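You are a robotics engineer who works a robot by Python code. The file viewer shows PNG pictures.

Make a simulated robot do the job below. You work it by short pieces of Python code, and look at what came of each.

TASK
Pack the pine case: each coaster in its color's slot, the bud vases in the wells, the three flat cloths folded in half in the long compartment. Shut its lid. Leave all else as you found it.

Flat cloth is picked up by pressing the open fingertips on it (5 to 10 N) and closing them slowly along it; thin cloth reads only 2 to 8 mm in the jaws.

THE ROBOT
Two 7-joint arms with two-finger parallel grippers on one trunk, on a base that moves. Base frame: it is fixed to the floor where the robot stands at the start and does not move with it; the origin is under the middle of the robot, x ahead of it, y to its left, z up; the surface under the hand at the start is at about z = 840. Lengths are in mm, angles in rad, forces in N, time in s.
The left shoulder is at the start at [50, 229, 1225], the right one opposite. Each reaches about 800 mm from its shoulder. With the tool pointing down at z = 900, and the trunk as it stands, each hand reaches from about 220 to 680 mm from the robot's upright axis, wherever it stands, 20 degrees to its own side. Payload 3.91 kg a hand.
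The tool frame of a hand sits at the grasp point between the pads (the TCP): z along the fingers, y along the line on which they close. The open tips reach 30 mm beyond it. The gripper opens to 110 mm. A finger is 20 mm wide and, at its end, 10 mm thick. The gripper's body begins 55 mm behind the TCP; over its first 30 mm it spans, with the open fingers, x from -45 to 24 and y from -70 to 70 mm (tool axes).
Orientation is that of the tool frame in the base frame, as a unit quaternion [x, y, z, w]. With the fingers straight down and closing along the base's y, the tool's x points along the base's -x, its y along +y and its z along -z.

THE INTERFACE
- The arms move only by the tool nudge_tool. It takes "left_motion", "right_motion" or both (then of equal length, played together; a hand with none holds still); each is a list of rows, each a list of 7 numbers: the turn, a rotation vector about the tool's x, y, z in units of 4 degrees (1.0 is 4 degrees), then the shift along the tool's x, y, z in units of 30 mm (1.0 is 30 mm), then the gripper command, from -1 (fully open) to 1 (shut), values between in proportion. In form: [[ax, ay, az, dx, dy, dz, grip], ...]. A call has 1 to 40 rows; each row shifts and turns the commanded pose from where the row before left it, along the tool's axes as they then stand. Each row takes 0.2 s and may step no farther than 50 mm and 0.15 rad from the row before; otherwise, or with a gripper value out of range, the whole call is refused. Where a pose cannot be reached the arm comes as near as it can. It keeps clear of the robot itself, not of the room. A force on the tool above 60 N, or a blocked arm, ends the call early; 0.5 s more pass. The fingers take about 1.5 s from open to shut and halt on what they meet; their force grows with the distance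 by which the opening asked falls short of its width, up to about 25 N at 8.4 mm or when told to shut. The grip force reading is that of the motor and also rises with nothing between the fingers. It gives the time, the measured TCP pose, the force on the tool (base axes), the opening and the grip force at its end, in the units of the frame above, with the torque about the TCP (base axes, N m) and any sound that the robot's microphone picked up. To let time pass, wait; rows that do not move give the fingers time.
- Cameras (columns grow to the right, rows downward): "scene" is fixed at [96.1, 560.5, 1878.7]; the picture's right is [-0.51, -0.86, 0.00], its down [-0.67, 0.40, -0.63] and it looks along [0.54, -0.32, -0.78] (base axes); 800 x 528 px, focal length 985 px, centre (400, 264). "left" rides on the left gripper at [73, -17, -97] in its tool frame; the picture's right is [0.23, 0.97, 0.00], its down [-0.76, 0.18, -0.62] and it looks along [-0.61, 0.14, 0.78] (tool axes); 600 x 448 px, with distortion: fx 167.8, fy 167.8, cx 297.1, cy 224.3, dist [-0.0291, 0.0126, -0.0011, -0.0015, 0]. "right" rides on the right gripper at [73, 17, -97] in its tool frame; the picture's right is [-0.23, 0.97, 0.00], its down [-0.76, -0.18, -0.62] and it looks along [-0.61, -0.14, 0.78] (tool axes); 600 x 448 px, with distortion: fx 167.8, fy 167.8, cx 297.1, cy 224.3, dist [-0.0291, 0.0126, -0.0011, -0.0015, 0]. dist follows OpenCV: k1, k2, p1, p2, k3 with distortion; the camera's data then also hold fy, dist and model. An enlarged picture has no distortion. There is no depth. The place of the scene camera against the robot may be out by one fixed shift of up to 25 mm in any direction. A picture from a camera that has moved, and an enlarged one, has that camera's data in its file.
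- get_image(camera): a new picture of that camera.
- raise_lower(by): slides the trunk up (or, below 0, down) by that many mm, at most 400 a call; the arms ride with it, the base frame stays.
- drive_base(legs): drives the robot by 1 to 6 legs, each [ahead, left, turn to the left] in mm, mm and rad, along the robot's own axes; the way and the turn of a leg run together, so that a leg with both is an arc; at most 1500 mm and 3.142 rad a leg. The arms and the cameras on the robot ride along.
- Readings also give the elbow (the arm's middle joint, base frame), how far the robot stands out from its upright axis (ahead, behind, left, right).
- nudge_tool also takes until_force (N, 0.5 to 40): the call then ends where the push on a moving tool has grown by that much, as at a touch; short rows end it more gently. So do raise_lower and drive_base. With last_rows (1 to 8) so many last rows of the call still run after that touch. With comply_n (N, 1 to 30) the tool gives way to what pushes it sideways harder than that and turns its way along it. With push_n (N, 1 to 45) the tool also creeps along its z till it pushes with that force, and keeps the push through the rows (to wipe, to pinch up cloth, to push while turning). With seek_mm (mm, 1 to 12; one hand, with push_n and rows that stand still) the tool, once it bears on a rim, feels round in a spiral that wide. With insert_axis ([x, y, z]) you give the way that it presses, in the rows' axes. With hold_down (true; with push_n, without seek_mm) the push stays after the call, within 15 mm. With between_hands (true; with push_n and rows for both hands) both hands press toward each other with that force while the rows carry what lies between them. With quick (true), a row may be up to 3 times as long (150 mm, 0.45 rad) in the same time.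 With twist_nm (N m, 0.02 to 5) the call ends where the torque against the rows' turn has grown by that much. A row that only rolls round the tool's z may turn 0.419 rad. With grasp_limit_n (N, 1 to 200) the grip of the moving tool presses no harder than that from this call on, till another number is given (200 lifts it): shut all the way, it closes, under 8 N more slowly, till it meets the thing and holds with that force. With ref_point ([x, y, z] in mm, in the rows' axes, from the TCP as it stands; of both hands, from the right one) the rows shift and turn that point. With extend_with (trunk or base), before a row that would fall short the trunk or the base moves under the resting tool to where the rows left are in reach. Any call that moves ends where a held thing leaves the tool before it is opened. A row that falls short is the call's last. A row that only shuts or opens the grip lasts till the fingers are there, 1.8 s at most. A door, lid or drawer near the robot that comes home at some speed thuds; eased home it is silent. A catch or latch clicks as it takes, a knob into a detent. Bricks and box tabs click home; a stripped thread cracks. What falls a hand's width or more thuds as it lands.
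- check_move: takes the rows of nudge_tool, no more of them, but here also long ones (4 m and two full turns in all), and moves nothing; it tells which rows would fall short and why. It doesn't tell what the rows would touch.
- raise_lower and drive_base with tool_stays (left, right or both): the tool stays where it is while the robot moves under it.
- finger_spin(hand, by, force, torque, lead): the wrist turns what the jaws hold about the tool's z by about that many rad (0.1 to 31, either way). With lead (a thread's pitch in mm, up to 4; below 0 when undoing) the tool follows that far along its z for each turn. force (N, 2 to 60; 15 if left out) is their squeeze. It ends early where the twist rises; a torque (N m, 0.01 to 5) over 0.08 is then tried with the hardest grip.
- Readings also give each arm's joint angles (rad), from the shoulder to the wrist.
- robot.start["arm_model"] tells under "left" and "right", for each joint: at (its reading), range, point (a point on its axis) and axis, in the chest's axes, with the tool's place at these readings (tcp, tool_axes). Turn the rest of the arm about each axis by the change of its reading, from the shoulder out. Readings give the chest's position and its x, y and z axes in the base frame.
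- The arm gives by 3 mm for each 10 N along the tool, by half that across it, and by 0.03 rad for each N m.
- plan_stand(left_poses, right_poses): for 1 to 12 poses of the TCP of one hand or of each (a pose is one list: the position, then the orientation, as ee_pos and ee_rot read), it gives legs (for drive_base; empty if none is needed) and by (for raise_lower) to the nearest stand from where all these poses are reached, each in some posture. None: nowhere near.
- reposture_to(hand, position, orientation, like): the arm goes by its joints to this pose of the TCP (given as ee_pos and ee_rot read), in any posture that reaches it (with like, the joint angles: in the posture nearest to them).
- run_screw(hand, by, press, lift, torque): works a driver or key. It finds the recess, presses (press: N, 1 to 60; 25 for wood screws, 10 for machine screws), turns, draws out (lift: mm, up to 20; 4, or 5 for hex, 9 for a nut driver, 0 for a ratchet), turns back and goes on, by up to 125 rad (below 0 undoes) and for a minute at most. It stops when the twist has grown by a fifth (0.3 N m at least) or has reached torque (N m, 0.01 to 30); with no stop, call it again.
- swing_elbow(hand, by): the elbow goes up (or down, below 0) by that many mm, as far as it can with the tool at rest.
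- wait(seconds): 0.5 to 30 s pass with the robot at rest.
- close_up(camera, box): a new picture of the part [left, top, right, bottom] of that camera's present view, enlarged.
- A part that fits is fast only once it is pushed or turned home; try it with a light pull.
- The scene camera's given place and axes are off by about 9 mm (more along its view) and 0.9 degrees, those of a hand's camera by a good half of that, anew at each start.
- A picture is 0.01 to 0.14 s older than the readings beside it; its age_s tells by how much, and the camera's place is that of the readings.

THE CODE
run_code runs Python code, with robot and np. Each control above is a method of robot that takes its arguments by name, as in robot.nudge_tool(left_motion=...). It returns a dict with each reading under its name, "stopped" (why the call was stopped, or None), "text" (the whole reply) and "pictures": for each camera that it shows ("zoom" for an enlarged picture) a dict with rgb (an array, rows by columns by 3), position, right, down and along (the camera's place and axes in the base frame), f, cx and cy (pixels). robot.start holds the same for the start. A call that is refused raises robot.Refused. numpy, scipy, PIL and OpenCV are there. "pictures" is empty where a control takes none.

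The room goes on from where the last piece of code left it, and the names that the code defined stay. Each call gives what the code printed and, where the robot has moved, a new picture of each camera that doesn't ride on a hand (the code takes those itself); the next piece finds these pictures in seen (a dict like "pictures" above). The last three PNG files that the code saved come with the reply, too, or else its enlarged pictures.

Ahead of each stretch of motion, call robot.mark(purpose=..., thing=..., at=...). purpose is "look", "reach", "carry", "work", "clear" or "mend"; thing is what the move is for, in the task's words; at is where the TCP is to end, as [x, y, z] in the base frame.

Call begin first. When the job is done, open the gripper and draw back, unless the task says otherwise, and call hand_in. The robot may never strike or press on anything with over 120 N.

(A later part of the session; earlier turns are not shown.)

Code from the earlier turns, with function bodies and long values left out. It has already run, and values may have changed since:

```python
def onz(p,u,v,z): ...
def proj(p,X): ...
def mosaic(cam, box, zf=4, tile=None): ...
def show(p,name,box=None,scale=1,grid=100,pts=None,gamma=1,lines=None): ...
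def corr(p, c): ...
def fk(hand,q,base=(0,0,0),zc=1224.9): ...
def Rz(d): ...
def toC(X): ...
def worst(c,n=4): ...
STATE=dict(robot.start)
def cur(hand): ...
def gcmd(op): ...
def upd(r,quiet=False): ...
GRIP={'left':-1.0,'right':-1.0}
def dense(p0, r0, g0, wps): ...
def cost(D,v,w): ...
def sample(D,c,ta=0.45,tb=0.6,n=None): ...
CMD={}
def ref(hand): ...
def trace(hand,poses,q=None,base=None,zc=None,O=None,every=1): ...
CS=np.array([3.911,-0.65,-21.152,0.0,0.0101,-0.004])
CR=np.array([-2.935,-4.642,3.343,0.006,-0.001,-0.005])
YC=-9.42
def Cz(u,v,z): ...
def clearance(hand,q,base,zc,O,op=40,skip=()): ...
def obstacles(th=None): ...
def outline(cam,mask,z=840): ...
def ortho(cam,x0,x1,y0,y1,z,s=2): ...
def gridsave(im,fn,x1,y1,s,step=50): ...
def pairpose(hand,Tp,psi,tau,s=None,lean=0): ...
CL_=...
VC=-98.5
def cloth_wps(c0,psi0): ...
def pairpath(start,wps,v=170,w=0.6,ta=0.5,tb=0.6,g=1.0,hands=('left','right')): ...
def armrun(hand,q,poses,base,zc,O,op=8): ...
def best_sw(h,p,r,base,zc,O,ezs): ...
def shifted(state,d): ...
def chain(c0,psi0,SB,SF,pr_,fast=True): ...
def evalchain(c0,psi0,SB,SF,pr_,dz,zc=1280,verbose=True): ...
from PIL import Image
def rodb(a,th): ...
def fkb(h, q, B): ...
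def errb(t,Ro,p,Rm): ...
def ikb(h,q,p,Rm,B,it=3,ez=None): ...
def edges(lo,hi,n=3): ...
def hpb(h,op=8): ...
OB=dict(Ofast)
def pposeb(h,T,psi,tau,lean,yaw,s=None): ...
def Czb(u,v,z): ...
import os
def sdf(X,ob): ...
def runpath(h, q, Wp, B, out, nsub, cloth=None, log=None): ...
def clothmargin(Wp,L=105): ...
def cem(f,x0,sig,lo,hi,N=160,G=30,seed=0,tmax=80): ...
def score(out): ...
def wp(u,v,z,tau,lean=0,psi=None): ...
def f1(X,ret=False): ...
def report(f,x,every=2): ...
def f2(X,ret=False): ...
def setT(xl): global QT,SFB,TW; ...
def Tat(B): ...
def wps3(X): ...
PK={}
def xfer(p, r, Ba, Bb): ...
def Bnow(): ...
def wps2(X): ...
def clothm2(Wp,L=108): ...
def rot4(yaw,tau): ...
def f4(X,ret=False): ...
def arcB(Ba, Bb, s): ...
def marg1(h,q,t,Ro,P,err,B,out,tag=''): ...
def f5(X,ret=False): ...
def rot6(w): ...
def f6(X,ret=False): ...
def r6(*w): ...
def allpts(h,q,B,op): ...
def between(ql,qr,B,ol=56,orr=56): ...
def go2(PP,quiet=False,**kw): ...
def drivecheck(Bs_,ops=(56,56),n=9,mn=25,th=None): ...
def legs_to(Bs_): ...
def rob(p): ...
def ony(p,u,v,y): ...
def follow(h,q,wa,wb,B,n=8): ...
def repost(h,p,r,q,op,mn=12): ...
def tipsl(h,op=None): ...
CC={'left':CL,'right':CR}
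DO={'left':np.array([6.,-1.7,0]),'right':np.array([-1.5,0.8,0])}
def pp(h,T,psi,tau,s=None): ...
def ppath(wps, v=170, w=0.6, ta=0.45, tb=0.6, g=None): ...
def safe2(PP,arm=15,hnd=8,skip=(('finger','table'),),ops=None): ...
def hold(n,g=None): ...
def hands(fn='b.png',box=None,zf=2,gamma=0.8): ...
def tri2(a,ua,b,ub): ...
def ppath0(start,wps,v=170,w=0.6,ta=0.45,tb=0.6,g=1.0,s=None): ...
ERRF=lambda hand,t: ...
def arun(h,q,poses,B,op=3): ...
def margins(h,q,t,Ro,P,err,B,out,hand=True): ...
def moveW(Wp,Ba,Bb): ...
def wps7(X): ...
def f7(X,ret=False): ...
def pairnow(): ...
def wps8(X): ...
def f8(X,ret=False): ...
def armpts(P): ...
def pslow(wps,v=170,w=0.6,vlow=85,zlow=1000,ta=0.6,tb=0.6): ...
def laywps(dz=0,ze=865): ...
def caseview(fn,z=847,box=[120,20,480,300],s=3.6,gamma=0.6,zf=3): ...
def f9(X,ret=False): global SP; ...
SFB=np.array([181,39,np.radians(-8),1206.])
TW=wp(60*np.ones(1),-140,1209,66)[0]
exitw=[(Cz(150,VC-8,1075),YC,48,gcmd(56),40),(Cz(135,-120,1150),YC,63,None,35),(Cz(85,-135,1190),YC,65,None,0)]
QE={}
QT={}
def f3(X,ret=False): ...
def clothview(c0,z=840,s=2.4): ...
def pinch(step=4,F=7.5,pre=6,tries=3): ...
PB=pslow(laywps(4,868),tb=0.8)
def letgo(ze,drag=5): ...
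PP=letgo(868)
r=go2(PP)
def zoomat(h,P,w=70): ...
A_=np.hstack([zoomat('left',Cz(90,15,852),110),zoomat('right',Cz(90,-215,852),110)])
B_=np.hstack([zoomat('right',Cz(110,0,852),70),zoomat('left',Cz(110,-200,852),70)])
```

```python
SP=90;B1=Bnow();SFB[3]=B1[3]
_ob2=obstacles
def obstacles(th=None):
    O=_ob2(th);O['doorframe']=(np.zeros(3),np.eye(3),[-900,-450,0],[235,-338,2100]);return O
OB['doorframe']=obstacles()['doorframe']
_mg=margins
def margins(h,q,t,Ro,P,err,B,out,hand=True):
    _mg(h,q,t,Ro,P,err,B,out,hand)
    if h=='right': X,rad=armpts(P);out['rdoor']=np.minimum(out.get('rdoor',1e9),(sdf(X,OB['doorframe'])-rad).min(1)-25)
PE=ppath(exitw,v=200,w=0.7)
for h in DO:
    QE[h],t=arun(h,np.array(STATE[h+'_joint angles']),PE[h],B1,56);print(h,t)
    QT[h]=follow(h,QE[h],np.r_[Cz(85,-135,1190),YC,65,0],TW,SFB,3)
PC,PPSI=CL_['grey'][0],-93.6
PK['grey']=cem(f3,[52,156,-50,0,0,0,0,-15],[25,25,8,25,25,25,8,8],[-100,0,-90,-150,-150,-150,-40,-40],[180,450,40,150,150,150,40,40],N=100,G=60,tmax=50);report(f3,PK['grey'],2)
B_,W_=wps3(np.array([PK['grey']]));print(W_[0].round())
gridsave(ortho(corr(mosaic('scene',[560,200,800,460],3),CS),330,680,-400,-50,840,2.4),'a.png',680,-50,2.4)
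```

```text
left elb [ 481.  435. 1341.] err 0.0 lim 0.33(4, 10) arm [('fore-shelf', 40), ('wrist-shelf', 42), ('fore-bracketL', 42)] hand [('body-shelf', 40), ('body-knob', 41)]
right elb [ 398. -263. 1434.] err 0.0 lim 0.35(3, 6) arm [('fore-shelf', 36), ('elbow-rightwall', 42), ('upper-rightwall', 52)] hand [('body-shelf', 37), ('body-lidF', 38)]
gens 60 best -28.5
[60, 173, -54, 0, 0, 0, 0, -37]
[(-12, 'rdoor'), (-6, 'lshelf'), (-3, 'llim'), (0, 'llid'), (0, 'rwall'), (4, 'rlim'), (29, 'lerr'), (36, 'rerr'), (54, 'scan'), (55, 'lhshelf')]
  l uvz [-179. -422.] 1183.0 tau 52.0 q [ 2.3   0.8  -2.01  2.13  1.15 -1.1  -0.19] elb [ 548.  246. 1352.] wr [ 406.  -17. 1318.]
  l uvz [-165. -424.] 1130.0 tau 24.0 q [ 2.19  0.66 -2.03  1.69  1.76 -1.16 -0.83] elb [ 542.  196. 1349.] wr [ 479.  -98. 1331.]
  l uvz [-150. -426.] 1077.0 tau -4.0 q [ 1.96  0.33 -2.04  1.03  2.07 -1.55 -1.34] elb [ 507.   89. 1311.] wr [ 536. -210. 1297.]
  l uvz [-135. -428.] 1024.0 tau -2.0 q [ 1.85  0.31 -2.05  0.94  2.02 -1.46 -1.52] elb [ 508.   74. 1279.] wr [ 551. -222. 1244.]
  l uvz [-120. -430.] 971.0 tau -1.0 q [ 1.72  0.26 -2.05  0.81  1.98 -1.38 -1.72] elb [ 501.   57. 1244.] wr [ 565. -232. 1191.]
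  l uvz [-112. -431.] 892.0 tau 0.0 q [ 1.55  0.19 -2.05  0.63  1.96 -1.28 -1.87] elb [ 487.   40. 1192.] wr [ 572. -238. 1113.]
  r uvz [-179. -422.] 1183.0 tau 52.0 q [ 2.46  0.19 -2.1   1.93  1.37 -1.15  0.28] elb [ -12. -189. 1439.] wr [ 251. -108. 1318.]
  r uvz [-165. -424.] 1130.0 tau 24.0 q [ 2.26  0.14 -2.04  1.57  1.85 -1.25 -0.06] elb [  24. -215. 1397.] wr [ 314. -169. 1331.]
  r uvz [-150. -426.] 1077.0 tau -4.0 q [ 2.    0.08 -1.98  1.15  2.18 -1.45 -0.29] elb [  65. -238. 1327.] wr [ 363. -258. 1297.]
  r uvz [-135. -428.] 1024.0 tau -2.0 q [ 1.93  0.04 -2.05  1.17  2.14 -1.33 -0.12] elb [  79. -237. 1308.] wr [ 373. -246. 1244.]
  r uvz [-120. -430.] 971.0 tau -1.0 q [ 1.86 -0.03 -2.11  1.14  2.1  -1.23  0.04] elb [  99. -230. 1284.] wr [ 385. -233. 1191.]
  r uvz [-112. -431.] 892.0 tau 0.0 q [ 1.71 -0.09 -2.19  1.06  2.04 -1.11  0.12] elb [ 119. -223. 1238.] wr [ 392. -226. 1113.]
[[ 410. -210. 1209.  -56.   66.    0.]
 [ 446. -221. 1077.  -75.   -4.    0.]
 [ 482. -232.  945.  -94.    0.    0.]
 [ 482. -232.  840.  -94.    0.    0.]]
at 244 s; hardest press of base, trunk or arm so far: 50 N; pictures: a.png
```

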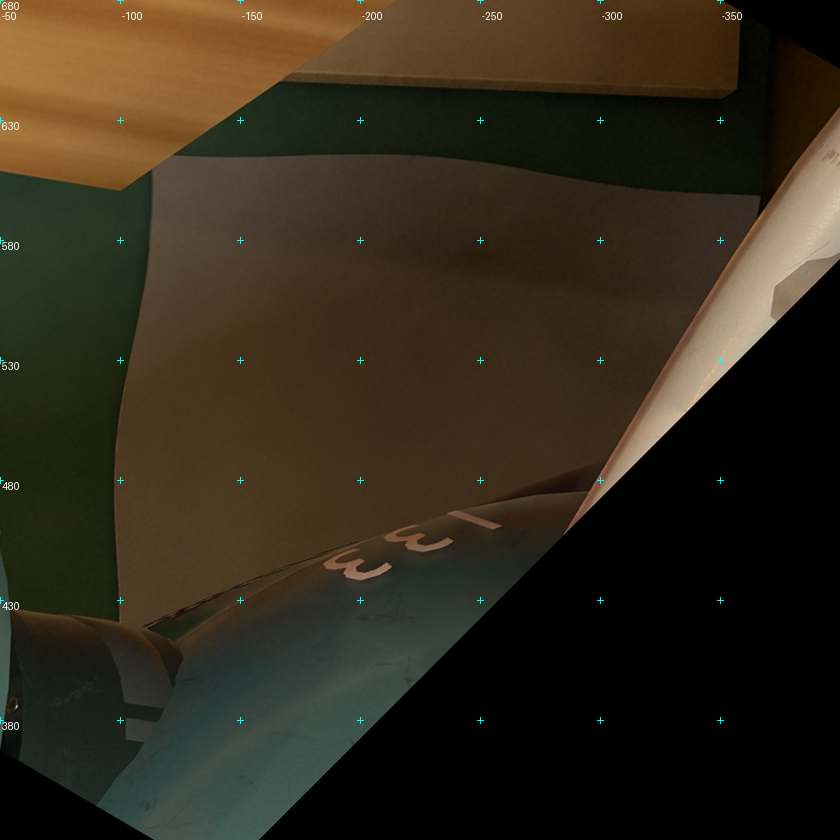

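```python
S3=np.array([58,170,np.radians(-53),B1[3]]);Ob=obstacles()
for s in np.linspace(0,1,7):
    Bs=arcB(B1[None],S3[None],s)[0];print(Bs[:2].round(),np.degrees(Bs[2]).round(),[(fk(h,QT[h],Bs[:3],Bs[3])[2][3].round(),worst(clearance(h,QT[h],Bs[:3],Bs[3],Ob,56),2)) for h in DO])
cG=CL_['grey'][0];Tw=Tat(S3[None])[0]
PG=ppath0((Tw[:3],Tw[3],Tw[4]),[(np.array([440,-218,1085.]),-73,8,None,60),(cG+[0,0,105],-93.6,0,None,20),(cG,-93.6,0,None,0)],v=200,w=0.7,g=0.)
for h in DO: print(h);trace(h,PG[h],q=QT[h],base=S3[:3],zc=S3[3],every=2)
```

```text
[181.  40.] -8.0 [(array([ 469.,  441., 1352.]), [('body-shelf', 24), ('finger-shelf', 56)]), (array([ 381., -268., 1447.]), [('body-shelf', 33), ('elbow-rightwall', 36)])]
[154.  54.] -16.0 [(array([ 492.,  414., 1352.]), [('body-shelf', 30), ('finger-shelf', 56)]), (array([ 312., -277., 1447.]), [('elbow-rightwall', 23), ('upper-rightwall', 33)])]
[129.  72.] -23.0 [(array([ 511.,  385., 1352.]), [('body-shelf', 38), ('finger-shelf', 56)]), (array([ 243., -277., 1447.]), [('elbow-doorframe', 3), ('upper-doorframe', 13)])]
[107.  93.] -31.0 [(array([ 526.,  353., 1352.]), [('elbow-shelf', 46), ('body-shelf', 50)]), (array([ 174., -268., 1447.]), [('elbow-doorframe', 11), ('upper-doorframe', 21)])]
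[ 87. 116.] -38.0 [(array([ 537.,  320., 1352.]), [('elbow-shelf', 33), ('upper-shelf', 43)]), (array([ 107., -250., 1447.]), [('elbow-doorframe', 29), ('upper-doorframe', 39)])]
[ 71. 142.] -46.0 [(array([ 543.,  286., 1352.]), [('elbow-shelf', 26), ('upper-shelf', 36)]), (array([  43., -224., 1447.]), [('elbow-doorframe', 56), ('elbow-rightwall', 65)])]
[ 58. 170.] -53.0 [(array([ 545.,  251., 1352.]), [('elbow-shelf', 22), ('upper-shelf', 32)]), (array([ -17., -189., 1447.]), [('finger-rightwall', 84), ('elbow-doorframe', 90)])]
left
0 [ 479. -137. 1217.] [ 545.  249. 1351.] [ 2.28  0.79 -2.    2.24  0.86 -1.21  0.05] [('elbow-shelf', 22), ('upper-shelf', 32), ('fore-shelf', 32)]
2 [ 489. -149. 1194.] [ 544.  242. 1352.] [ 2.27  0.77 -2.01  2.1   1.12 -1.1  -0.2 ] [('elbow-shelf', 22), ('upper-shelf', 32), ('fore-shelf', 32)]
4 [ 501. -164. 1168.] [ 542.  220. 1350.] [ 2.23  0.71 -2.02  1.89  1.45 -1.07 -0.54] [('elbow-shelf', 23), ('upper-shelf', 33), ('fore-shelf', 33)]
6 [ 513. -178. 1142.] [ 539.  184. 1340.] [ 2.13  0.61 -2.    1.64  1.73 -1.16 -0.87] [('elbow-shelf', 26), ('upper-shelf', 36), ('fore-shelf', 36)]
8 [ 530. -197. 1101.] [ 530.  133. 1313.] [ 1.99  0.48 -1.99  1.32  1.91 -1.31 -1.2 ] [('elbow-shelf', 36), ('upper-shelf', 46), ('fore-shelf', 46)]
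10 [ 552. -222. 1034.] [ 515.   85. 1266.] [ 1.8   0.33 -2.    1.    1.94 -1.35 -1.53] [('elbow-shelf', 68), ('fore-shelf', 78), ('upper-shelf', 78)]
12 [ 571. -243.  965.] [ 481.   39. 1209.] [ 1.6   0.16 -1.99  0.6   1.94 -1.37 -1.88] [('fore-lid', 65), ('fore-lidF', 65), ('fore-lidR', 65)]
14 [ 571. -244.  896.] [ 459.   25. 1162.] [ 1.45  0.07 -2.    0.41  1.93 -1.29 -1.97] [('finger-table', 27), ('fore-lid', 30), ('fore-lidF', 30)]
16 [ 571. -244.  869.] [ 429.   10. 1134.] [ 1.36 -0.03 -1.99  0.17  1.94 -1.29 -2.08] [('finger-table', 1), ('fore-lid', 37), ('fore-lidF', 37)]
right
0 [ 328. -235. 1221.] [ -18. -190. 1446.] [ 2.5   0.21 -2.12  2.06  1.11 -1.19  0.45] [('finger-rightwall', 84), ('elbow-doorframe', 90), ('elbow-rightwall', 96)]
2 [ 333. -236. 1198.] [  -8. -199. 1435.] [ 2.44  0.2  -2.09  1.94  1.34 -1.16  0.32] [('finger-rightwall', 79), ('elbow-doorframe', 80), ('elbow-rightwall', 87)]
4 [ 339. -237. 1172.] [   7. -214. 1416.] [ 2.35  0.2  -2.06  1.78  1.6  -1.17  0.15] [('elbow-doorframe', 66), ('elbow-rightwall', 73), ('upper-doorframe', 76)]
6 [ 346. -238. 1146.] [  26. -229. 1389.] [ 2.23  0.18 -2.02  1.6   1.82 -1.24  0.01] [('elbow-doorframe', 51), ('elbow-rightwall', 59), ('upper-doorframe', 61)]
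8 [ 357. -237. 1104.] [  53. -240. 1351.] [ 2.08  0.13 -2.01  1.41  1.97 -1.31 -0.05] [('elbow-doorframe', 40), ('elbow-rightwall', 49), ('upper-doorframe', 50)]
10 [ 376. -231. 1036.] [  85. -241. 1307.] [ 1.93  0.05 -2.06  1.27  2.01 -1.26  0.06] [('elbow-doorframe', 39), ('upper-doorframe', 49), ('fore-doorframe', 49)]
12 [ 392. -226.  969.] [ 109. -235. 1262.] [ 1.78 -0.03 -2.1   1.14  2.01 -1.19  0.16] [('elbow-doorframe', 44), ('upper-doorframe', 54), ('fore-doorframe', 54)]
14 [ 392. -226.  899.] [ 121. -231. 1219.] [ 1.65 -0.07 -2.16  1.06  1.96 -1.1   0.15] [('finger-table', 31), ('elbow-doorframe', 49), ('upper-doorframe', 59)]
16 [ 392. -226.  873.] [ 125. -227. 1201.] [ 1.59 -0.09 -2.19  1.01  1.95 -1.07  0.14] [('finger-table', 4), ('elbow-doorframe', 52), ('upper-doorframe', 62)]
at 244 s; hardest press of base, trunk or arm so far: 50 N; pictures: none, as the robot has not moved
```

```python
SP=82
for h in DO: QT[h]=follow(h,QE[h],np.r_[Cz(85,-135,1190),YC,65,0],TW,SFB,3)
def f10(X,ret=False):
    N=len(X);B,Wp=wps3(X);out={};logs={};SFn=np.tile(SFB,(N,1));Bm=np.c_[X[:,8],X[:,9],np.radians(X[:,10]),B[:,3]]
    for h in('left','right'):
        q=np.tile(QT[h],(N,1));logs[h]=[]
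        for Ba,Bb in((SFn,Bm),(Bm,B)):
            for s in(0.25,0.5,0.75,1):
                Bs=arcB(Ba,Bb,s);t,Ro,P,A=fkb(h,q,Bs);margins(h,q,t,Ro,P,np.zeros(N),Bs,out,False)
        W2=Wp.copy()
        if h=='left': W2[:,2:,1]-=5
        q=runpath(h,q,W2,B,out,[5,5,4],log=logs[h] if ret else None)
    Wd=np.stack([Tat(arcB(Bm,SFn,s)) for s in np.linspace(0,1,9)],1);a=np.radians(Wd[...,3]);d=np.stack([-np.sin(a),np.cos(a),0*a],-1)
    Y=np.concatenate([Wd[...,:3]+d*k-[0,0,105] for k in np.linspace(-125,125,14)],1);out['knob']=2*(sdf(Y,OB['knob']).min(1)-3)
    s=score(out)-0.01*(np.linalg.norm(Bm[:,:2]-SFB[:2],axis=1)+np.linalg.norm(Bm[:,:2]-B[:,:2],axis=1))-0.01*np.abs(X[:,3:8]).sum(1)
    if ret: return out,logs
    return s
xg=cem(f10,[56,152,-53,0,0,0,0,-20,120,115,-24],[15,15,5,20,20,20,8,8,20,20,6],[-100,0,-90,-150,-150,-150,-40,-40,0,0,-60],[180,450,40,150,150,150,40,25,175,300,0],N=100,G=60,tmax=60);report(f10,xg,3)
B_,W_=wps3(np.array([xg]));print(W_[0].round())
```

```text
gens 60 best -9.6
[45, 150, -52, 0, 0, 50, 0, -14, 108, 97, -16]
[(0, 'llim'), (4, 'rlim'), (9, 'llid'), (9, 'rdoor'), (11, 'lshelf'), (26, 'rwall'), (36, 'lerr'), (38, 'rerr'), (49, 'lhshelf'), (64, 'lwall')]
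  l uvz [-176. -428.] 1193.0 tau 57.0 q [ 2.29  0.8  -1.99  2.17  1.05 -1.12 -0.12] elb [ 530.  244. 1352.] wr [ 388.  -19. 1314.]
  l uvz [-155. -429.] 1144.0 tau 28.0 q [ 2.19  0.68 -2.    1.68  1.75 -1.11 -0.91] elb [ 527.  200. 1347.] wr [ 480.  -97. 1338.]
  l uvz [-133. -432.] 1054.0 tau 11.0 q [ 1.94  0.48 -2.    1.26  1.93 -1.25 -1.4 ] elb [ 521.  124. 1302.] wr [ 536. -175. 1270.]
  l uvz [-112. -436.] 945.0 tau 0.0 q [ 1.65  0.21 -2.02  0.72  1.96 -1.35 -1.85] elb [ 482.   42. 1223.] wr [ 564. -242. 1165.]
  l uvz [-112. -436.] 866.0 tau 0.0 q [ 1.5   0.15 -2.04  0.59  1.94 -1.25 -1.91] elb [ 468.   29. 1174.] wr [ 564. -242. 1086.]
  r uvz [-176. -428.] 1193.0 tau 57.0 q [ 2.47  0.15 -2.09  1.94  1.3  -1.19  0.35] elb [  -3. -208. 1442.] wr [ 251. -108. 1314.]
  r uvz [-155. -429.] 1144.0 tau 28.0 q [ 2.27  0.08 -2.01  1.54  1.81 -1.31  0.06] elb [  42. -226. 1401.] wr [ 327. -155. 1338.]
  r uvz [-134. -430.] 1054.0 tau 11.0 q [ 2.04  0.   -2.03  1.3   1.97 -1.32  0.11] elb [  84. -241. 1339.] wr [ 374. -198. 1270.]
  r uvz [-112. -431.] 945.0 tau 0.0 q [ 1.78 -0.07 -2.08  1.09  2.02 -1.22  0.19] elb [ 115. -246. 1260.] wr [ 400. -227. 1165.]
  r uvz [-112. -431.] 866.0 tau 0.0 q [ 1.62 -0.11 -2.15  1.01  1.96 -1.12  0.18] elb [ 127. -240. 1211.] wr [ 400. -227. 1086.]
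[[ 412. -216. 1209.  -53.   66.    0.]
 [ 447. -224. 1127.  -73.   19.    0.]
 [ 482. -232.  945.  -94.    0.    0.]
 [ 482. -232.  840.  -94.    0.    0.]]
at 244 s; hardest press of base, trunk or arm so far: 50 N; pictures: none, as the robot has not moved
```

```python
robot.mark(purpose='clear',thing='orange cloth',at=[float(v) for v in Cz(58,-135,1203)])
PE=ppath(exitw,v=200,w=0.7);safe2(PE,arm=20,hnd=20)
r=go2(PE);assert r['stopped'] is None
SM=np.array([108,97,np.radians(-16),SFB[3]]);S3=np.array([47,150,np.radians(-52),SFB[3]]);drivecheck([SM,S3],(56,56),mn=20)
robot.mark(purpose='reach',thing='grey cloth',at=[float(v) for v in Tat(S3[None])[0,:3]])
r=upd(robot.drive_base(legs=legs_to([SM,S3])));CMD['left']=CMD['right']=None;print(Bnow(),np.degrees(Bnow()[2]))
Wn=pairnow();print(Wn.round())
PP=ppath([(np.array([450,-226,1110.]),-73,18,None,60),(cG+[0,0,105],-93.6,0,None,0)],v=200,w=0.7);safe2(PP,arm=20,hnd=15)
```

```text
sim 10 rows q [ 2.23  0.75 -2.03  2.18  0.78 -1.19  0.09] elb [ 485.  428. 1345.] err 0.0 lim 0.33 [('fore-shelf', 39), ('body-shelf', 40), ('body-knob', 41), ('body-lidF', 42), ('fore-bracketL', 43)]
sim 10 rows q [ 2.44  0.16 -2.16  1.97  1.04 -1.16  0.46] elb [ 400. -255. 1435.] err 0.0 lim 0.36 [('fore-shelf', 36), ('body-shelf', 37), ('body-lidF', 38), ('body-lidR', 49), ('elbow-rightwall', 50)]
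t 246.0 stopped None base [182.2, 39.9, -0.139] chest [181.0, 39.9, 1206.3]
  left [717.5, 113.0, 1201.4] [0.643, 0.544, 0.348, 0.411] F [0.3, 0.4, -1.5] T [-0.01, -0.18, -0.05] op 54.0 gf 0.0 q [2.211, 0.757, -2.012, 2.183, 0.771, -1.192, 0.084] elb [485.1, 430.0, 1342.0]
  right [683.6, -48.6, 1206.2] [-0.547, 0.642, -0.41, 0.347] F [-0.3, 0.2, 0.8] T [0.02, 0.06, -0.01] op 56.5 gf 0.1 q [2.423, 0.169, -2.142, 1.977, 1.033, -1.171, 0.438] elb [402.0, -258.9, 1431.0]
  extra {"left joints allow a turn about the tool's z of": [3.491, -4.712], "right joints allow a turn about the tool's z of": [4.189, -3.665], 'hardest press of base, trunk or arm so far': '50 N', 'stops so far': 2}
  off aim left [-0.2  0.6 -0.5] [-0.01 -0.19 -0.1 ]
  off aim right [-0.5 -0.3  0.6] [-0.17  0.05  0.17]
drive [('l.elbow-shelf', 29), ('r.elbow-doorframe', 33), ('r.body-shelf', 36), ('l.upper-shelf', 39), ('l.fore-shelf', 39)]
t 249.0 stopped None base [46.9, 152.0, -0.896] chest [46.9, 150.6, 1206.3]
  left [487.0, -164.9, 1200.8] [0.799, 0.267, 0.171, 0.51] F [0.4, -0.2, -1.3] T [-0.1, -0.13, -0.02] op 54.0 gf 0.0 q [2.211, 0.757, -2.012, 2.183, 0.771, -1.19, 0.082] elb [535.1, 225.1, 1342.1]
  right [351.6, -259.4, 1205.7] [-0.271, 0.799, -0.509, 0.171] F [0.4, 0.2, 0.9] T [0.08, 0.08, -0.05] op 56.5 gf 0.2 q [2.421, 0.169, -2.142, 1.976, 1.033, -1.169, 0.438] elb [2.0, -219.1, 1431.1]
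  extra {'hardest press of base, trunk or arm so far': '50 N', 'stops so far': 2}
[  46.9  150.6   -0.9 1206.3] -51.589839130385364
[ 434. -232. 1190.  -53.   65.    0.]
sim 14 rows q [ 1.65  0.2  -2.01  0.72  1.95 -1.36 -1.85] elb [ 483.   41. 1221.] err 0.1 lim 0.35 [('elbow-shelf', 30), ('upper-shelf', 40), ('fore-shelf', 40), ('wrist-shelf', 56), ('body-rightwall', 72)]
sim 14 rows q [ 1.77 -0.05 -2.05  1.11  1.98 -1.24  0.2 ] elb [ 114. -248. 1258.] err 0.0 lim 0.35 [('elbow-doorframe', 30), ('upper-doorframe', 40), ('fore-doorframe', 40), ('elbow-rightwall', 42), ('upper-rightwall', 52)]
at 249 s; hardest press of base, trunk or arm so far: 50 N; pictures: scene
```

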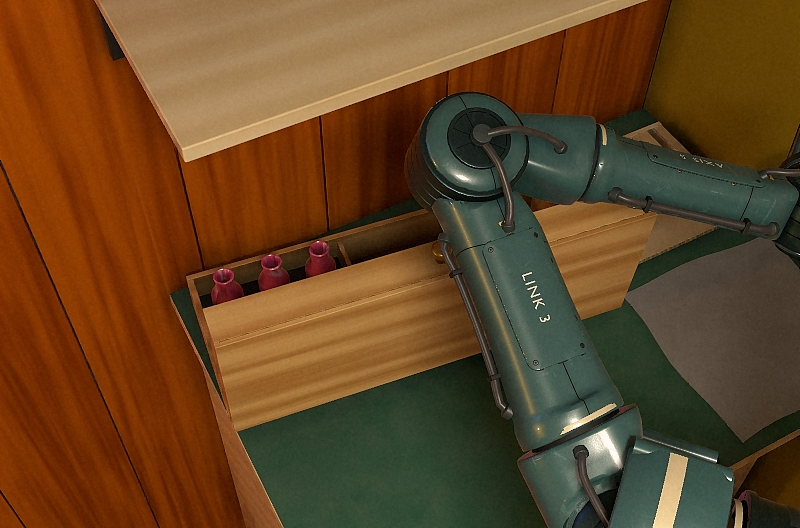

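```python
ims=[]
for h in('left','right'):
    c=corr(robot.get_image(camera=h)['pictures'][h],CC[h]);ln=[np.linspace([235,-338,700],[235,-338,1600],12),np.linspace([337,-361,839],[900,-386,839],12)]
    show(c,'t.png',scale=1.5,gamma=0.7,lines=[l[((l-c['position'])@c['along'])>40] for l in ln if (((l-c['position'])@c['along'])>40).sum()>1],grid=0);ims.append(np.array(Image.open('t.png')))
os.remove('t.png');Image.fromarray(np.hstack(ims)).save('a.png')
```

```text
at 249 s; hardest press of base, trunk or arm so far: 50 N; pictures: a.png
```

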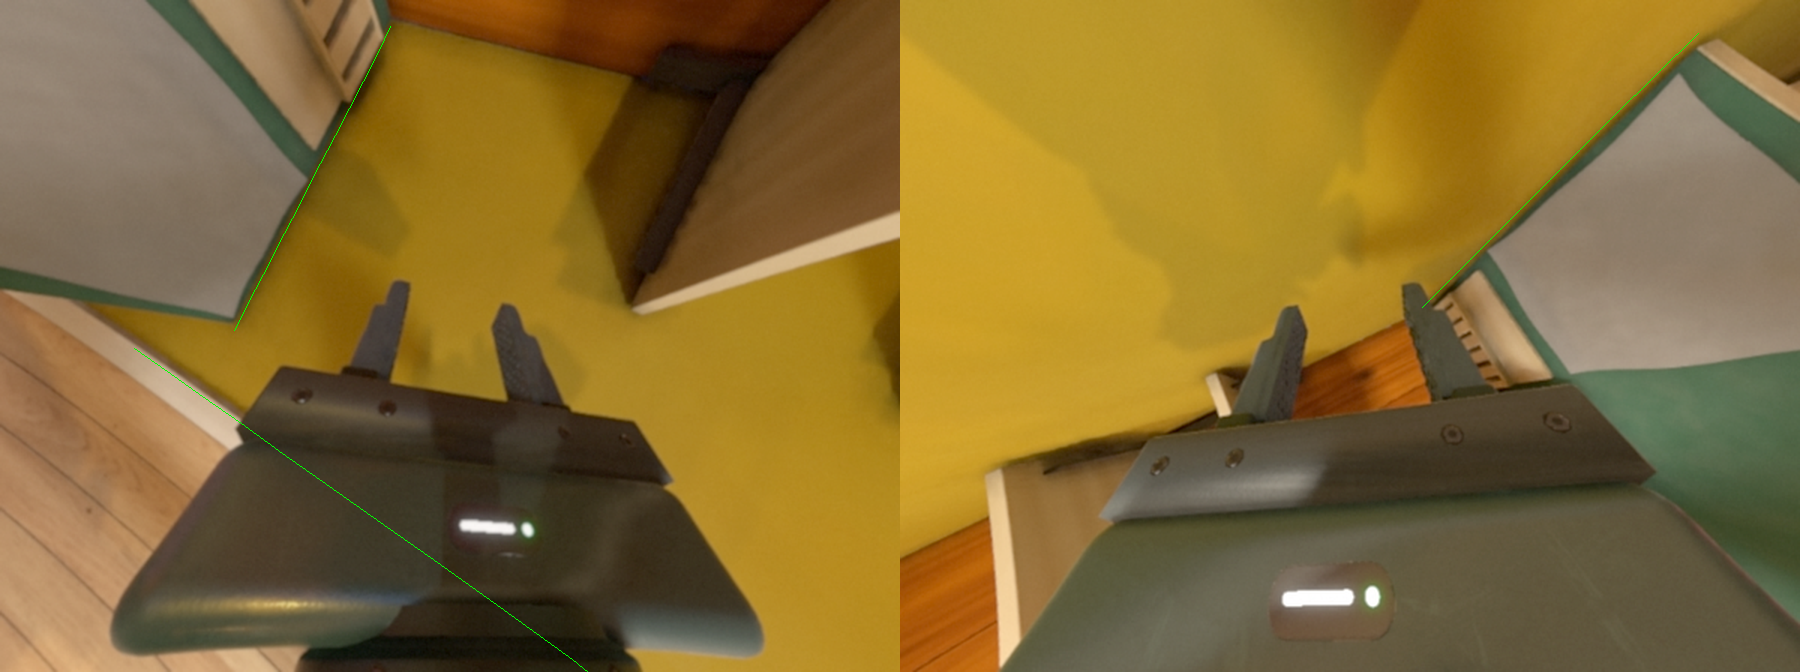

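```python
robot.mark(purpose='reach',thing='grey cloth',at=[482.,-232.,870.])
r=go2(PP);print(clothview(cG))
```

```text
t 252.2 stopped None base [46.8, 152.1, -0.896] chest [46.0, 150.8, 1206.7]
  left [562.4, -242.9, 974.8] [0.999, -0.032, -0.003, 0.002] F [-0.1, -0.1, -0.1] T [0.01, -0.03, -0.02] op 54.0 gf 0.1 q [1.639, 0.209, -1.986, 0.721, 1.929, -1.361, -1.847] elb [484.1, 42.1, 1219.9]
  right [399.2, -225.7, 978.0] [0.031, 1.0, -0.002, 0.0] F [0.2, 0.2, -0.1] T [-0.03, 0.04, 0.0] op 56.5 gf 0.1 q [1.763, -0.049, -2.037, 1.114, 1.965, -1.246, 0.213] elb [113.0, -249.0, 1256.0]
  extra {"left joints allow a turn about the tool's z of": [1.047, -4.887], "right joints allow a turn about the tool's z of": [2.967, -3.142], 'hardest press of base, trunk or arm so far': '50 N', 'stops so far': 2}
  off aim left [-1.1  0.2  0.6] [-0.22  0.35 -0.07]
  off aim right [-1.   0.4  0.1] [-0.23  0.01  0.05]
(640, -70)
at 252 s; hardest press of base, trunk or arm so far: 50 N; pictures: scene, a.png
```

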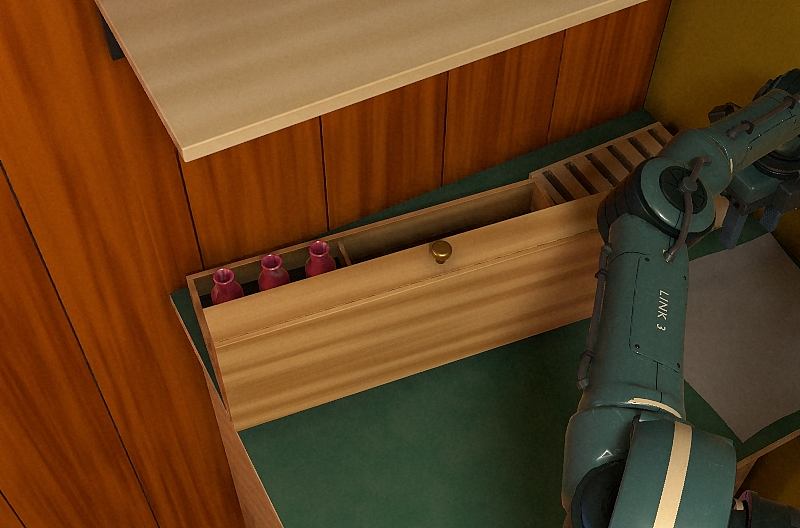

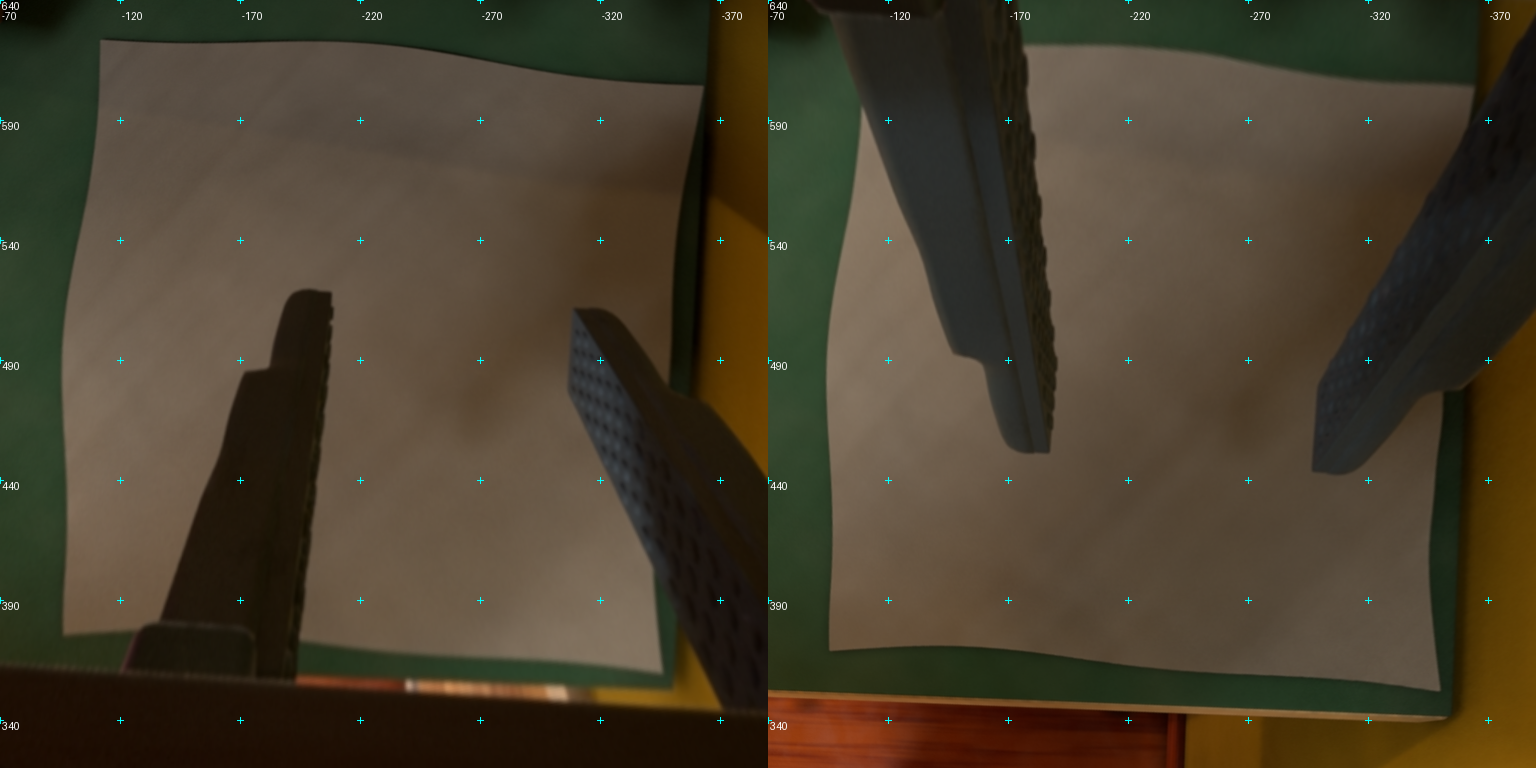

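```python
DOlay={h:DO[h].copy() for h in DO}
DO['left'][:2]=[-1,3];DO['right'][:2]=[0,-1];cG=np.array([488.8,-229.2,840]);print([pp(h,cG,-93.6,0)[0].round(1) for h in('left','right')])
PP=ppath([(cG+[0,0,45],-93.6,0,None,25),(cG+[0,0,4],-93.6,0,None,0)],v=130,tb=0.7);safe2(PP,arm=18)
go2(PP);robot.mark(purpose='work',thing='grey cloth',at=[489.,-229.,870.])
r=pinch(pre=6,step=6);hands('b.png',[140,60,460,300])
```

```text
[array([ 573.7, -233.5,  869.2]), array([ 406. , -224. ,  872.9])]
sim 7 rows q [ 1.44  0.15 -2.01  0.54  1.91 -1.23 -1.95] elb [ 468.   32. 1158.] err 0.0 lim 0.5 [('fore-lid', 15), ('fore-lidF', 15), ('fore-lidR', 15), ('elbow-lid', 68), ('elbow-lidF', 68)]
Traceback (most recent call last):
  File "code148", line 3, in <module>
    PP=ppath([(cG+[0,0,45],-93.6,0,None,25),(cG+[0,0,4],-93.6,0,None,0)],v=130,tb=0.7);safe2(PP,arm=18)
                                                                                       ~~~~~^^^^^^^^^^^
  File "code114", line 12, in safe2
    assert a>=arm and hh>=hnd and E<2,('unsafe',h,a,hh,E)
           ^^^^^^^^^^^^^^^^^^^^^^^^^^
AssertionError: ('unsafe', 'left', 15.211014660536108, 73.03259992728903, np.float64(0.04925007305067028))
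at 252 s; hardest press of base, trunk or arm so far: 50 N; pictures: none, as the robot has not moved
```

```python
safe2(PP,arm=12)
go2(PP);robot.mark(purpose='work',thing='grey cloth',at=[489.,-229.,870.])
r=pinch(pre=6,step=6);print(r['text'][-100:]);hands('b.png',[140,60,460,300])
```

```text
sim 7 rows q [ 1.44  0.15 -2.01  0.54  1.91 -1.23 -1.95] elb [ 468.   32. 1158.] err 0.0 lim 0.5 [('fore-lid', 15), ('fore-lidF', 15), ('fore-lidR', 15), ('elbow-lid', 68), ('elbow-lidF', 68)]
sim 7 rows q [ 1.55 -0.13 -2.12  0.94  1.9  -1.13  0.17] elb [ 132. -234. 1190.] err 0.0 lim 0.27 [('elbow-doorframe', 31), ('upper-doorframe', 41), ('fore-doorframe', 41), ('elbow-rightwall', 44), ('upper-rightwall', 54)]
t 254.0 stopped None base [46.8, 152.1, -0.896] chest [46.4, 150.9, 1205.3]
  left [573.3, -233.6, 873.6] [0.999, -0.032, -0.003, 0.001] F [0.0, -0.4, -0.2] T [0.06, -0.02, -0.02] op 54.0 gf 0.1 q [1.433, 0.155, -1.969, 0.541, 1.873, -1.241, -1.943] elb [470.0, 33.0, 1155.1]
  right [405.2, -224.4, 877.2] [0.031, 1.0, -0.002, 0.001] F [0.2, -0.1, 0.3] T [0.0, 0.03, 0.0] op 56.5 gf 0.0 q [1.555, -0.126, -2.114, 0.956, 1.887, -1.126, 0.176] elb [131.2, -235.1, 1191.0]
  extra {"left joints allow a turn about the tool's z of": [1.047, -5.061], "right joints allow a turn about the tool's z of": [2.967, -3.142], 'hardest press of base, trunk or arm so far': '50 N', 'stops so far': 2}
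  off aim left [-0.4 -0.1  0.4] [-0.1   0.35 -0.07]
  off aim right [-0.8 -0.4  0.3] [-0.23 -0.11  0.05]
t 263.6 stopped None base [46.8, 152.1, -0.896] chest [45.5, 151.3, 1205.8]
  left [572.5, -235.1, 868.2] [1.0, -0.03, 0.002, 0.002] F [-0.7, -0.3, 8.3] T [0.09, 0.04, -0.03] op 2.5 gf 8.2 q [1.415, 0.141, -1.96, 0.517, 1.855, -1.232, -1.943] elb [466.0, 31.0, 1150.0]
  right [405.6, -226.6, 873.0] [0.034, 0.999, -0.005, 0.002] F [1.8, -4.3, 6.2] T [-0.13, -0.06, -0.01] op 2.5 gf 9.8 q [1.538, -0.127, -2.105, 0.935, 1.866, -1.129, 0.176] elb [130.8, -233.8, 1184.8]
  extra {'left_mean force': [-0.55, -0.67, 7.35], 'right_mean force': [1.18, -4.01, 7.94], "left joints allow a turn about the tool's z of": [1.047, -5.061], "right joints allow a turn about the tool's z of": [2.967, -3.142], 'hardest press of base, trunk or arm so far': '50 N', 'stops so far': 2}
  off aim left [-0.8 -1.5 -5.4] [-0.13 -0.57  0.23]
  off aim right [ 0.4 -2.2 -4.2] [-0.35 -0.1  -0.35]
9, 0.0005], [-0.0011, 0.0006, 1.0]]
hardest press of base, trunk or arm so far: 50 N
stops so far: 2
at 264 s; hardest press of base, trunk or arm so far: 50 N; pictures: scene, b.png
```

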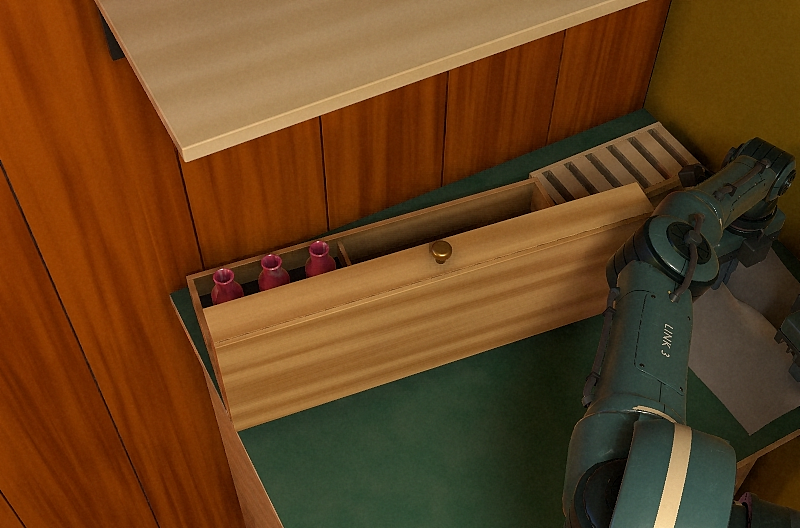

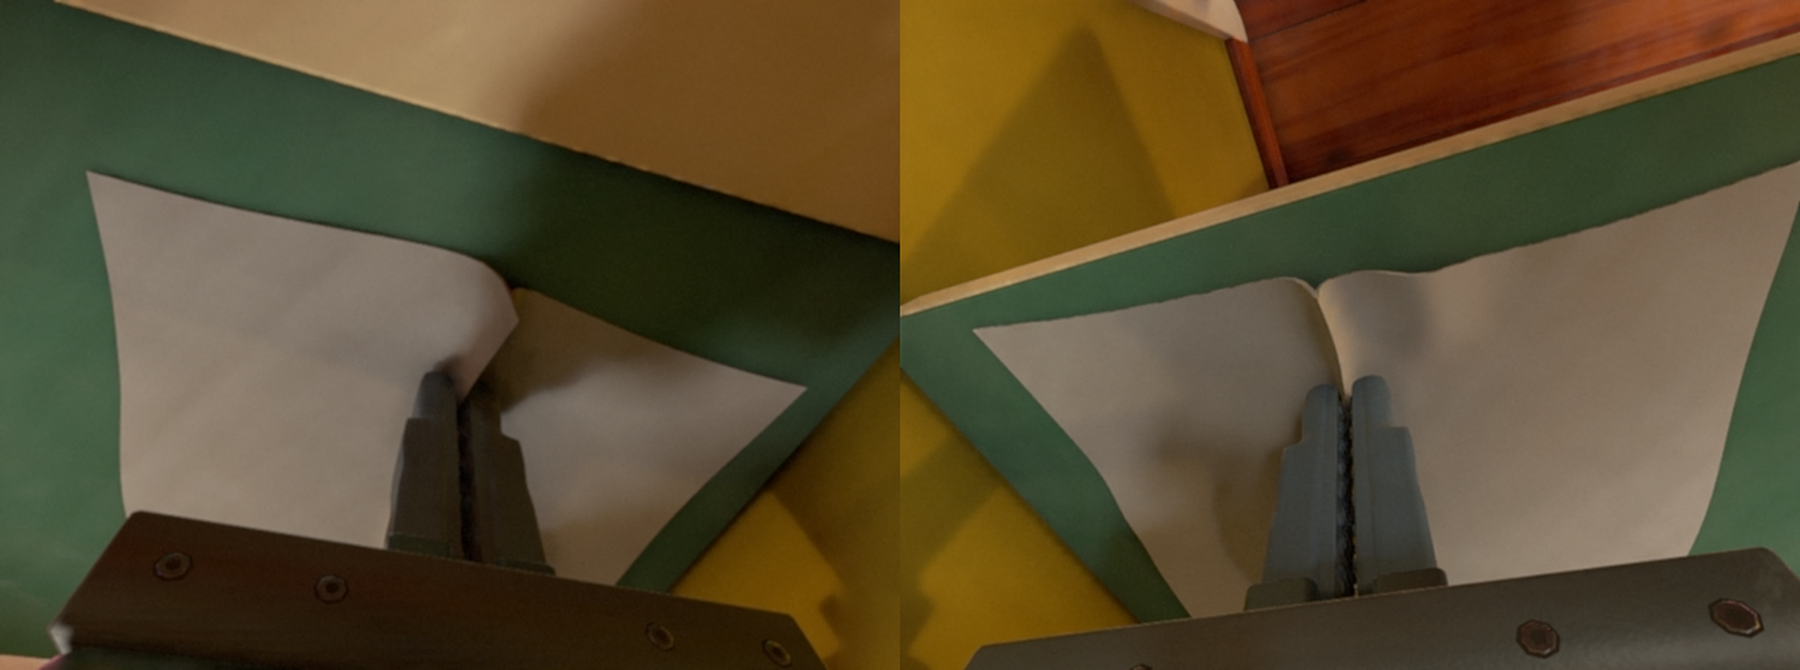

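```python
for h,pts in(('left',[(87,171),(807,388)]),('right',[(973-900,329)])):
    c=corr(robot.close_up(camera=h,box=[140,60,460,300])['pictures']['zoom'],CC[h]);p,r=cur(h)
    print(h,[r.inv().apply(onz(c,u/1.5,v/1.5,840)-p).round() for u,v in pts])
c=corr(robot.get_image(camera='right')['pictures']['right'],CR);gridsave(ortho(c,330,640,-380,-70,840,2.4),'a.png',640,-70,2.4);print(cur('right')[0])
GRIP['left']=GRIP['right']=1.0
for h in DO: p,r=cur(h);CMD[h]=(p-[0,0,3],r)
B1=Bnow();SFB[3]=SM[3]=B1[3];Tw=Tat(B1[None])[0];print(Tw.round())
DOg={h:DO[h].copy() for h in DO};Ds={}
for h in DO:
    DO[h]=DOg[h];w1=[(*pp(h,cG+[0,-1.5,60],-93.6,0),None,30),(*pp(h,cG+[0,0,125],-93.6,0),None,30)]
    DO[h]=(DOg[h]+DOlay[h])/2;w2=[(*pp(h,np.array([450,-224,1125.]),-73,20),None,60)]
    DO[h]=DOlay[h].copy();Ds[h]=dense(*ref(h),1.0,w1+w2+[(*pp(h,Tw[:3],Tw[3],Tw[4]),None,0)])
c=np.max([cost(D,150,0.55) for D in Ds.values()],0);PA={h:sample(D,c,0.8,0.7) for h,D in Ds.items()}
PB=ppath0((TW[:3],TW[3],TW[4]),laywps(8,872),v=150,w=0.6)
for h in('left','right'):
    q,t1=arun(h,np.array(STATE[h+'_joint angles']),PA[h],B1);print(h,len(PA[h]),'\n  ',t1,'\n  ',arun(h,q,PB[h],SFB)[1])
for s in np.linspace(0,1,5):
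    w=Tat(arcB(SM[None],SFB[None],s))[0];print([toC(w[:3]+Rz(w[3])[:,1]*k)[:2].round() for k in(-125,0,125)])
```

```text
left [array([  44., -105.,   28.]), array([ 34., 111.,  29.])]
right [array([  47., -101.,   34.])]
[ 405.6 -226.6  873. ]
[ 413. -215. 1209.  -53.   66.    0.]
left 22 
   elb [ 530.  233. 1352.] err 0.0 lim 0.26(4, 22) arm [('fore-lid', 15), ('fore-lidF', 15), ('fore-lidR', 15)] hand [('cam-shelf', 73), ('body-shelf', 74)] 
   elb [ 566.  326. 1211.] err 0.0 lim 0.27(4, 1) arm [('fore-lidF', 13), ('fore-knob', 16), ('fore-lid', 35)] hand [('body-shelf', 27), ('finger-caseN', 38)]
right 22 
   elb [ -16. -211. 1443.] err 0.0 lim 0.27(2, 1) arm [('elbow-doorframe', 33), ('upper-doorframe', 43), ('fore-doorframe', 43)] hand [('body-rightwall', 81), ('finger-rightwall', 86)] 
   elb [ 509. -194. 1185.] err 0.0 lim 0.32(2, 19) arm [('fore-lidF', 15), ('fore-lidR', 15), ('elbow-rightwall', 40)] hand [('finger-caseN', 31), ('body-shelf', 32)]
[array([ -34., -291.]), array([ -16., -167.]), array([  1., -43.])]
[array([ -10., -286.]), array([   3., -161.]), array([ 16., -37.])]
[array([  14., -279.]), array([  22., -155.]), array([ 31., -30.])]
[array([  37., -273.]), array([  41., -148.]), array([ 46., -23.])]
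[array([  60., -265.]), array([  60., -140.]), array([ 60., -15.])]
at 264 s; hardest press of base, trunk or arm so far: 50 N; pictures: a.png
```

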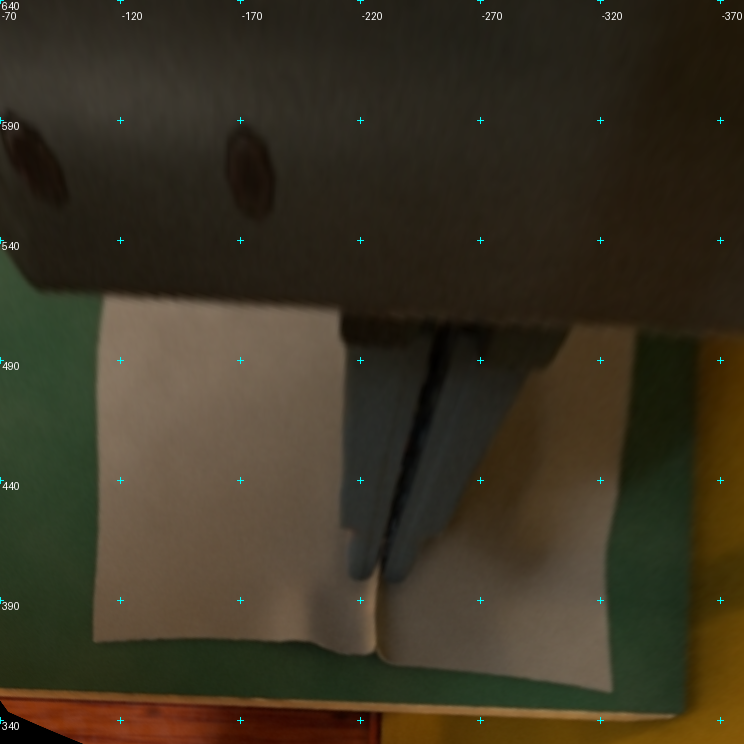

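```python
safe2(PA,arm=12,hnd=15)
robot.mark(purpose='carry',thing='grey cloth',at=[float(v) for v in Cz(33,-140,1221)])
r=go2(PA);assert r['stopped'] is None and min(STATE['left_opening'],STATE['right_opening'])>1.2
drivecheck([SM,SFB],(3,3),mn=20)
r=upd(robot.drive_base(legs=legs_to([SM,SFB])));CMD['left']=CMD['right']=None;print(Bnow(),np.degrees(Bnow()[2]));hands('b.png',[140,60,460,300])
PB=pslow(laywps(10,872),tb=0.8);safe2(PB,arm=5,hnd=15)
```

```text
sim 22 rows q [ 2.27  0.76 -1.98  2.25  0.83 -1.25  0.09] elb [ 530.  233. 1352.] err 0.0 lim 0.26 [('fore-lid', 15), ('fore-lidF', 15), ('fore-lidR', 15), ('elbow-shelf', 31), ('upper-shelf', 41)]
sim 22 rows q [ 2.49  0.2  -2.1   2.05  1.08 -1.22  0.45] elb [ -16. -211. 1443.] err 0.0 lim 0.27 [('elbow-doorframe', 33), ('upper-doorframe', 43), ('fore-doorframe', 43), ('elbow-rightwall', 44), ('upper-rightwall', 54)]
t 268.4 stopped None base [46.8, 152.1, -0.896] chest [46.5, 150.8, 1205.5]
  left [467.9, -148.0, 1219.0] [0.798, 0.265, 0.17, 0.514] F [0.2, -0.4, -1.6] T [-0.13, -0.12, -0.07] op 2.5 gf 8.3 q [2.246, 0.78, -1.953, 2.251, 0.833, -1.255, 0.07] elb [533.0, 235.1, 1346.1]
  right [332.0, -243.3, 1223.1] [-0.27, 0.797, -0.512, 0.173] F [0.4, 1.0, 0.8] T [0.08, 0.06, -0.03] op 2.5 gf 9.2 q [2.464, 0.216, -2.082, 2.049, 1.073, -1.223, 0.424] elb [-16.8, -217.9, 1438.1]
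  extra {"left joints allow a turn about the tool's z of": [3.491, -4.538], "right joints allow a turn about the tool's z of": [3.491, -3.316], 'hardest press of base, trunk or arm so far': '50 N', 'stops so far': 2}
  off aim left [ 2.4  0.6 -1.4] [ 0.32  0.32 -0.26]
  off aim right [ 1.6 -1.5 -1. ] [0.44 0.38 0.44]
drive [('l.body-shelf', 25), ('r.elbow-doorframe', 27), ('r.body-shelf', 30), ('l.elbow-shelf', 33), ('r.elbow-rightwall', 33)]
t 271.7 stopped None base [183.4, 39.1, -0.137] chest [182.5, 39.3, 1205.4]
  left [693.4, 114.9, 1218.7] [0.642, 0.544, 0.349, 0.413] F [0.4, -0.6, -1.6] T [0.02, -0.18, -0.01] op 2.5 gf 7.7 q [2.246, 0.78, -1.951, 2.251, 0.834, -1.255, 0.07] elb [476.0, 437.0, 1346.2]
  right [661.0, -48.0, 1223.0] [-0.547, 0.64, -0.409, 0.351] F [0.1, 0.8, 0.9] T [0.04, 0.12, -0.02] op 2.5 gf 9.4 q [2.464, 0.216, -2.082, 2.051, 1.075, -1.225, 0.424] elb [391.0, -271.1, 1437.9]
  extra {'hardest press of base, trunk or arm so far': '50 N', 'stops so far': 2}
[ 182.5     39.3     -0.138 1205.4  ] -7.8797342014447
sim 22 rows q [ 1.61  0.42 -2.09  1.17  1.96 -1.32 -0.96] elb [ 566.  329. 1208.] err 0.0 lim 0.27 [('fore-lidF', 12), ('fore-knob', 17), ('body-shelf', 28), ('fore-lid', 34), ('elbow-bracketL', 38)]
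sim 22 rows q [ 1.53 -0.07 -2.    0.85  2.01 -1.37 -0.71] elb [ 511. -197. 1185.] err 0.0 lim 0.33 [('fore-lidF', 15), ('fore-lidR', 15), ('body-shelf', 31), ('finger-caseN', 32), ('elbow-rightwall', 35)]
at 273 s; hardest press of base, trunk or arm so far: 50 N; pictures: scene, b.png
```

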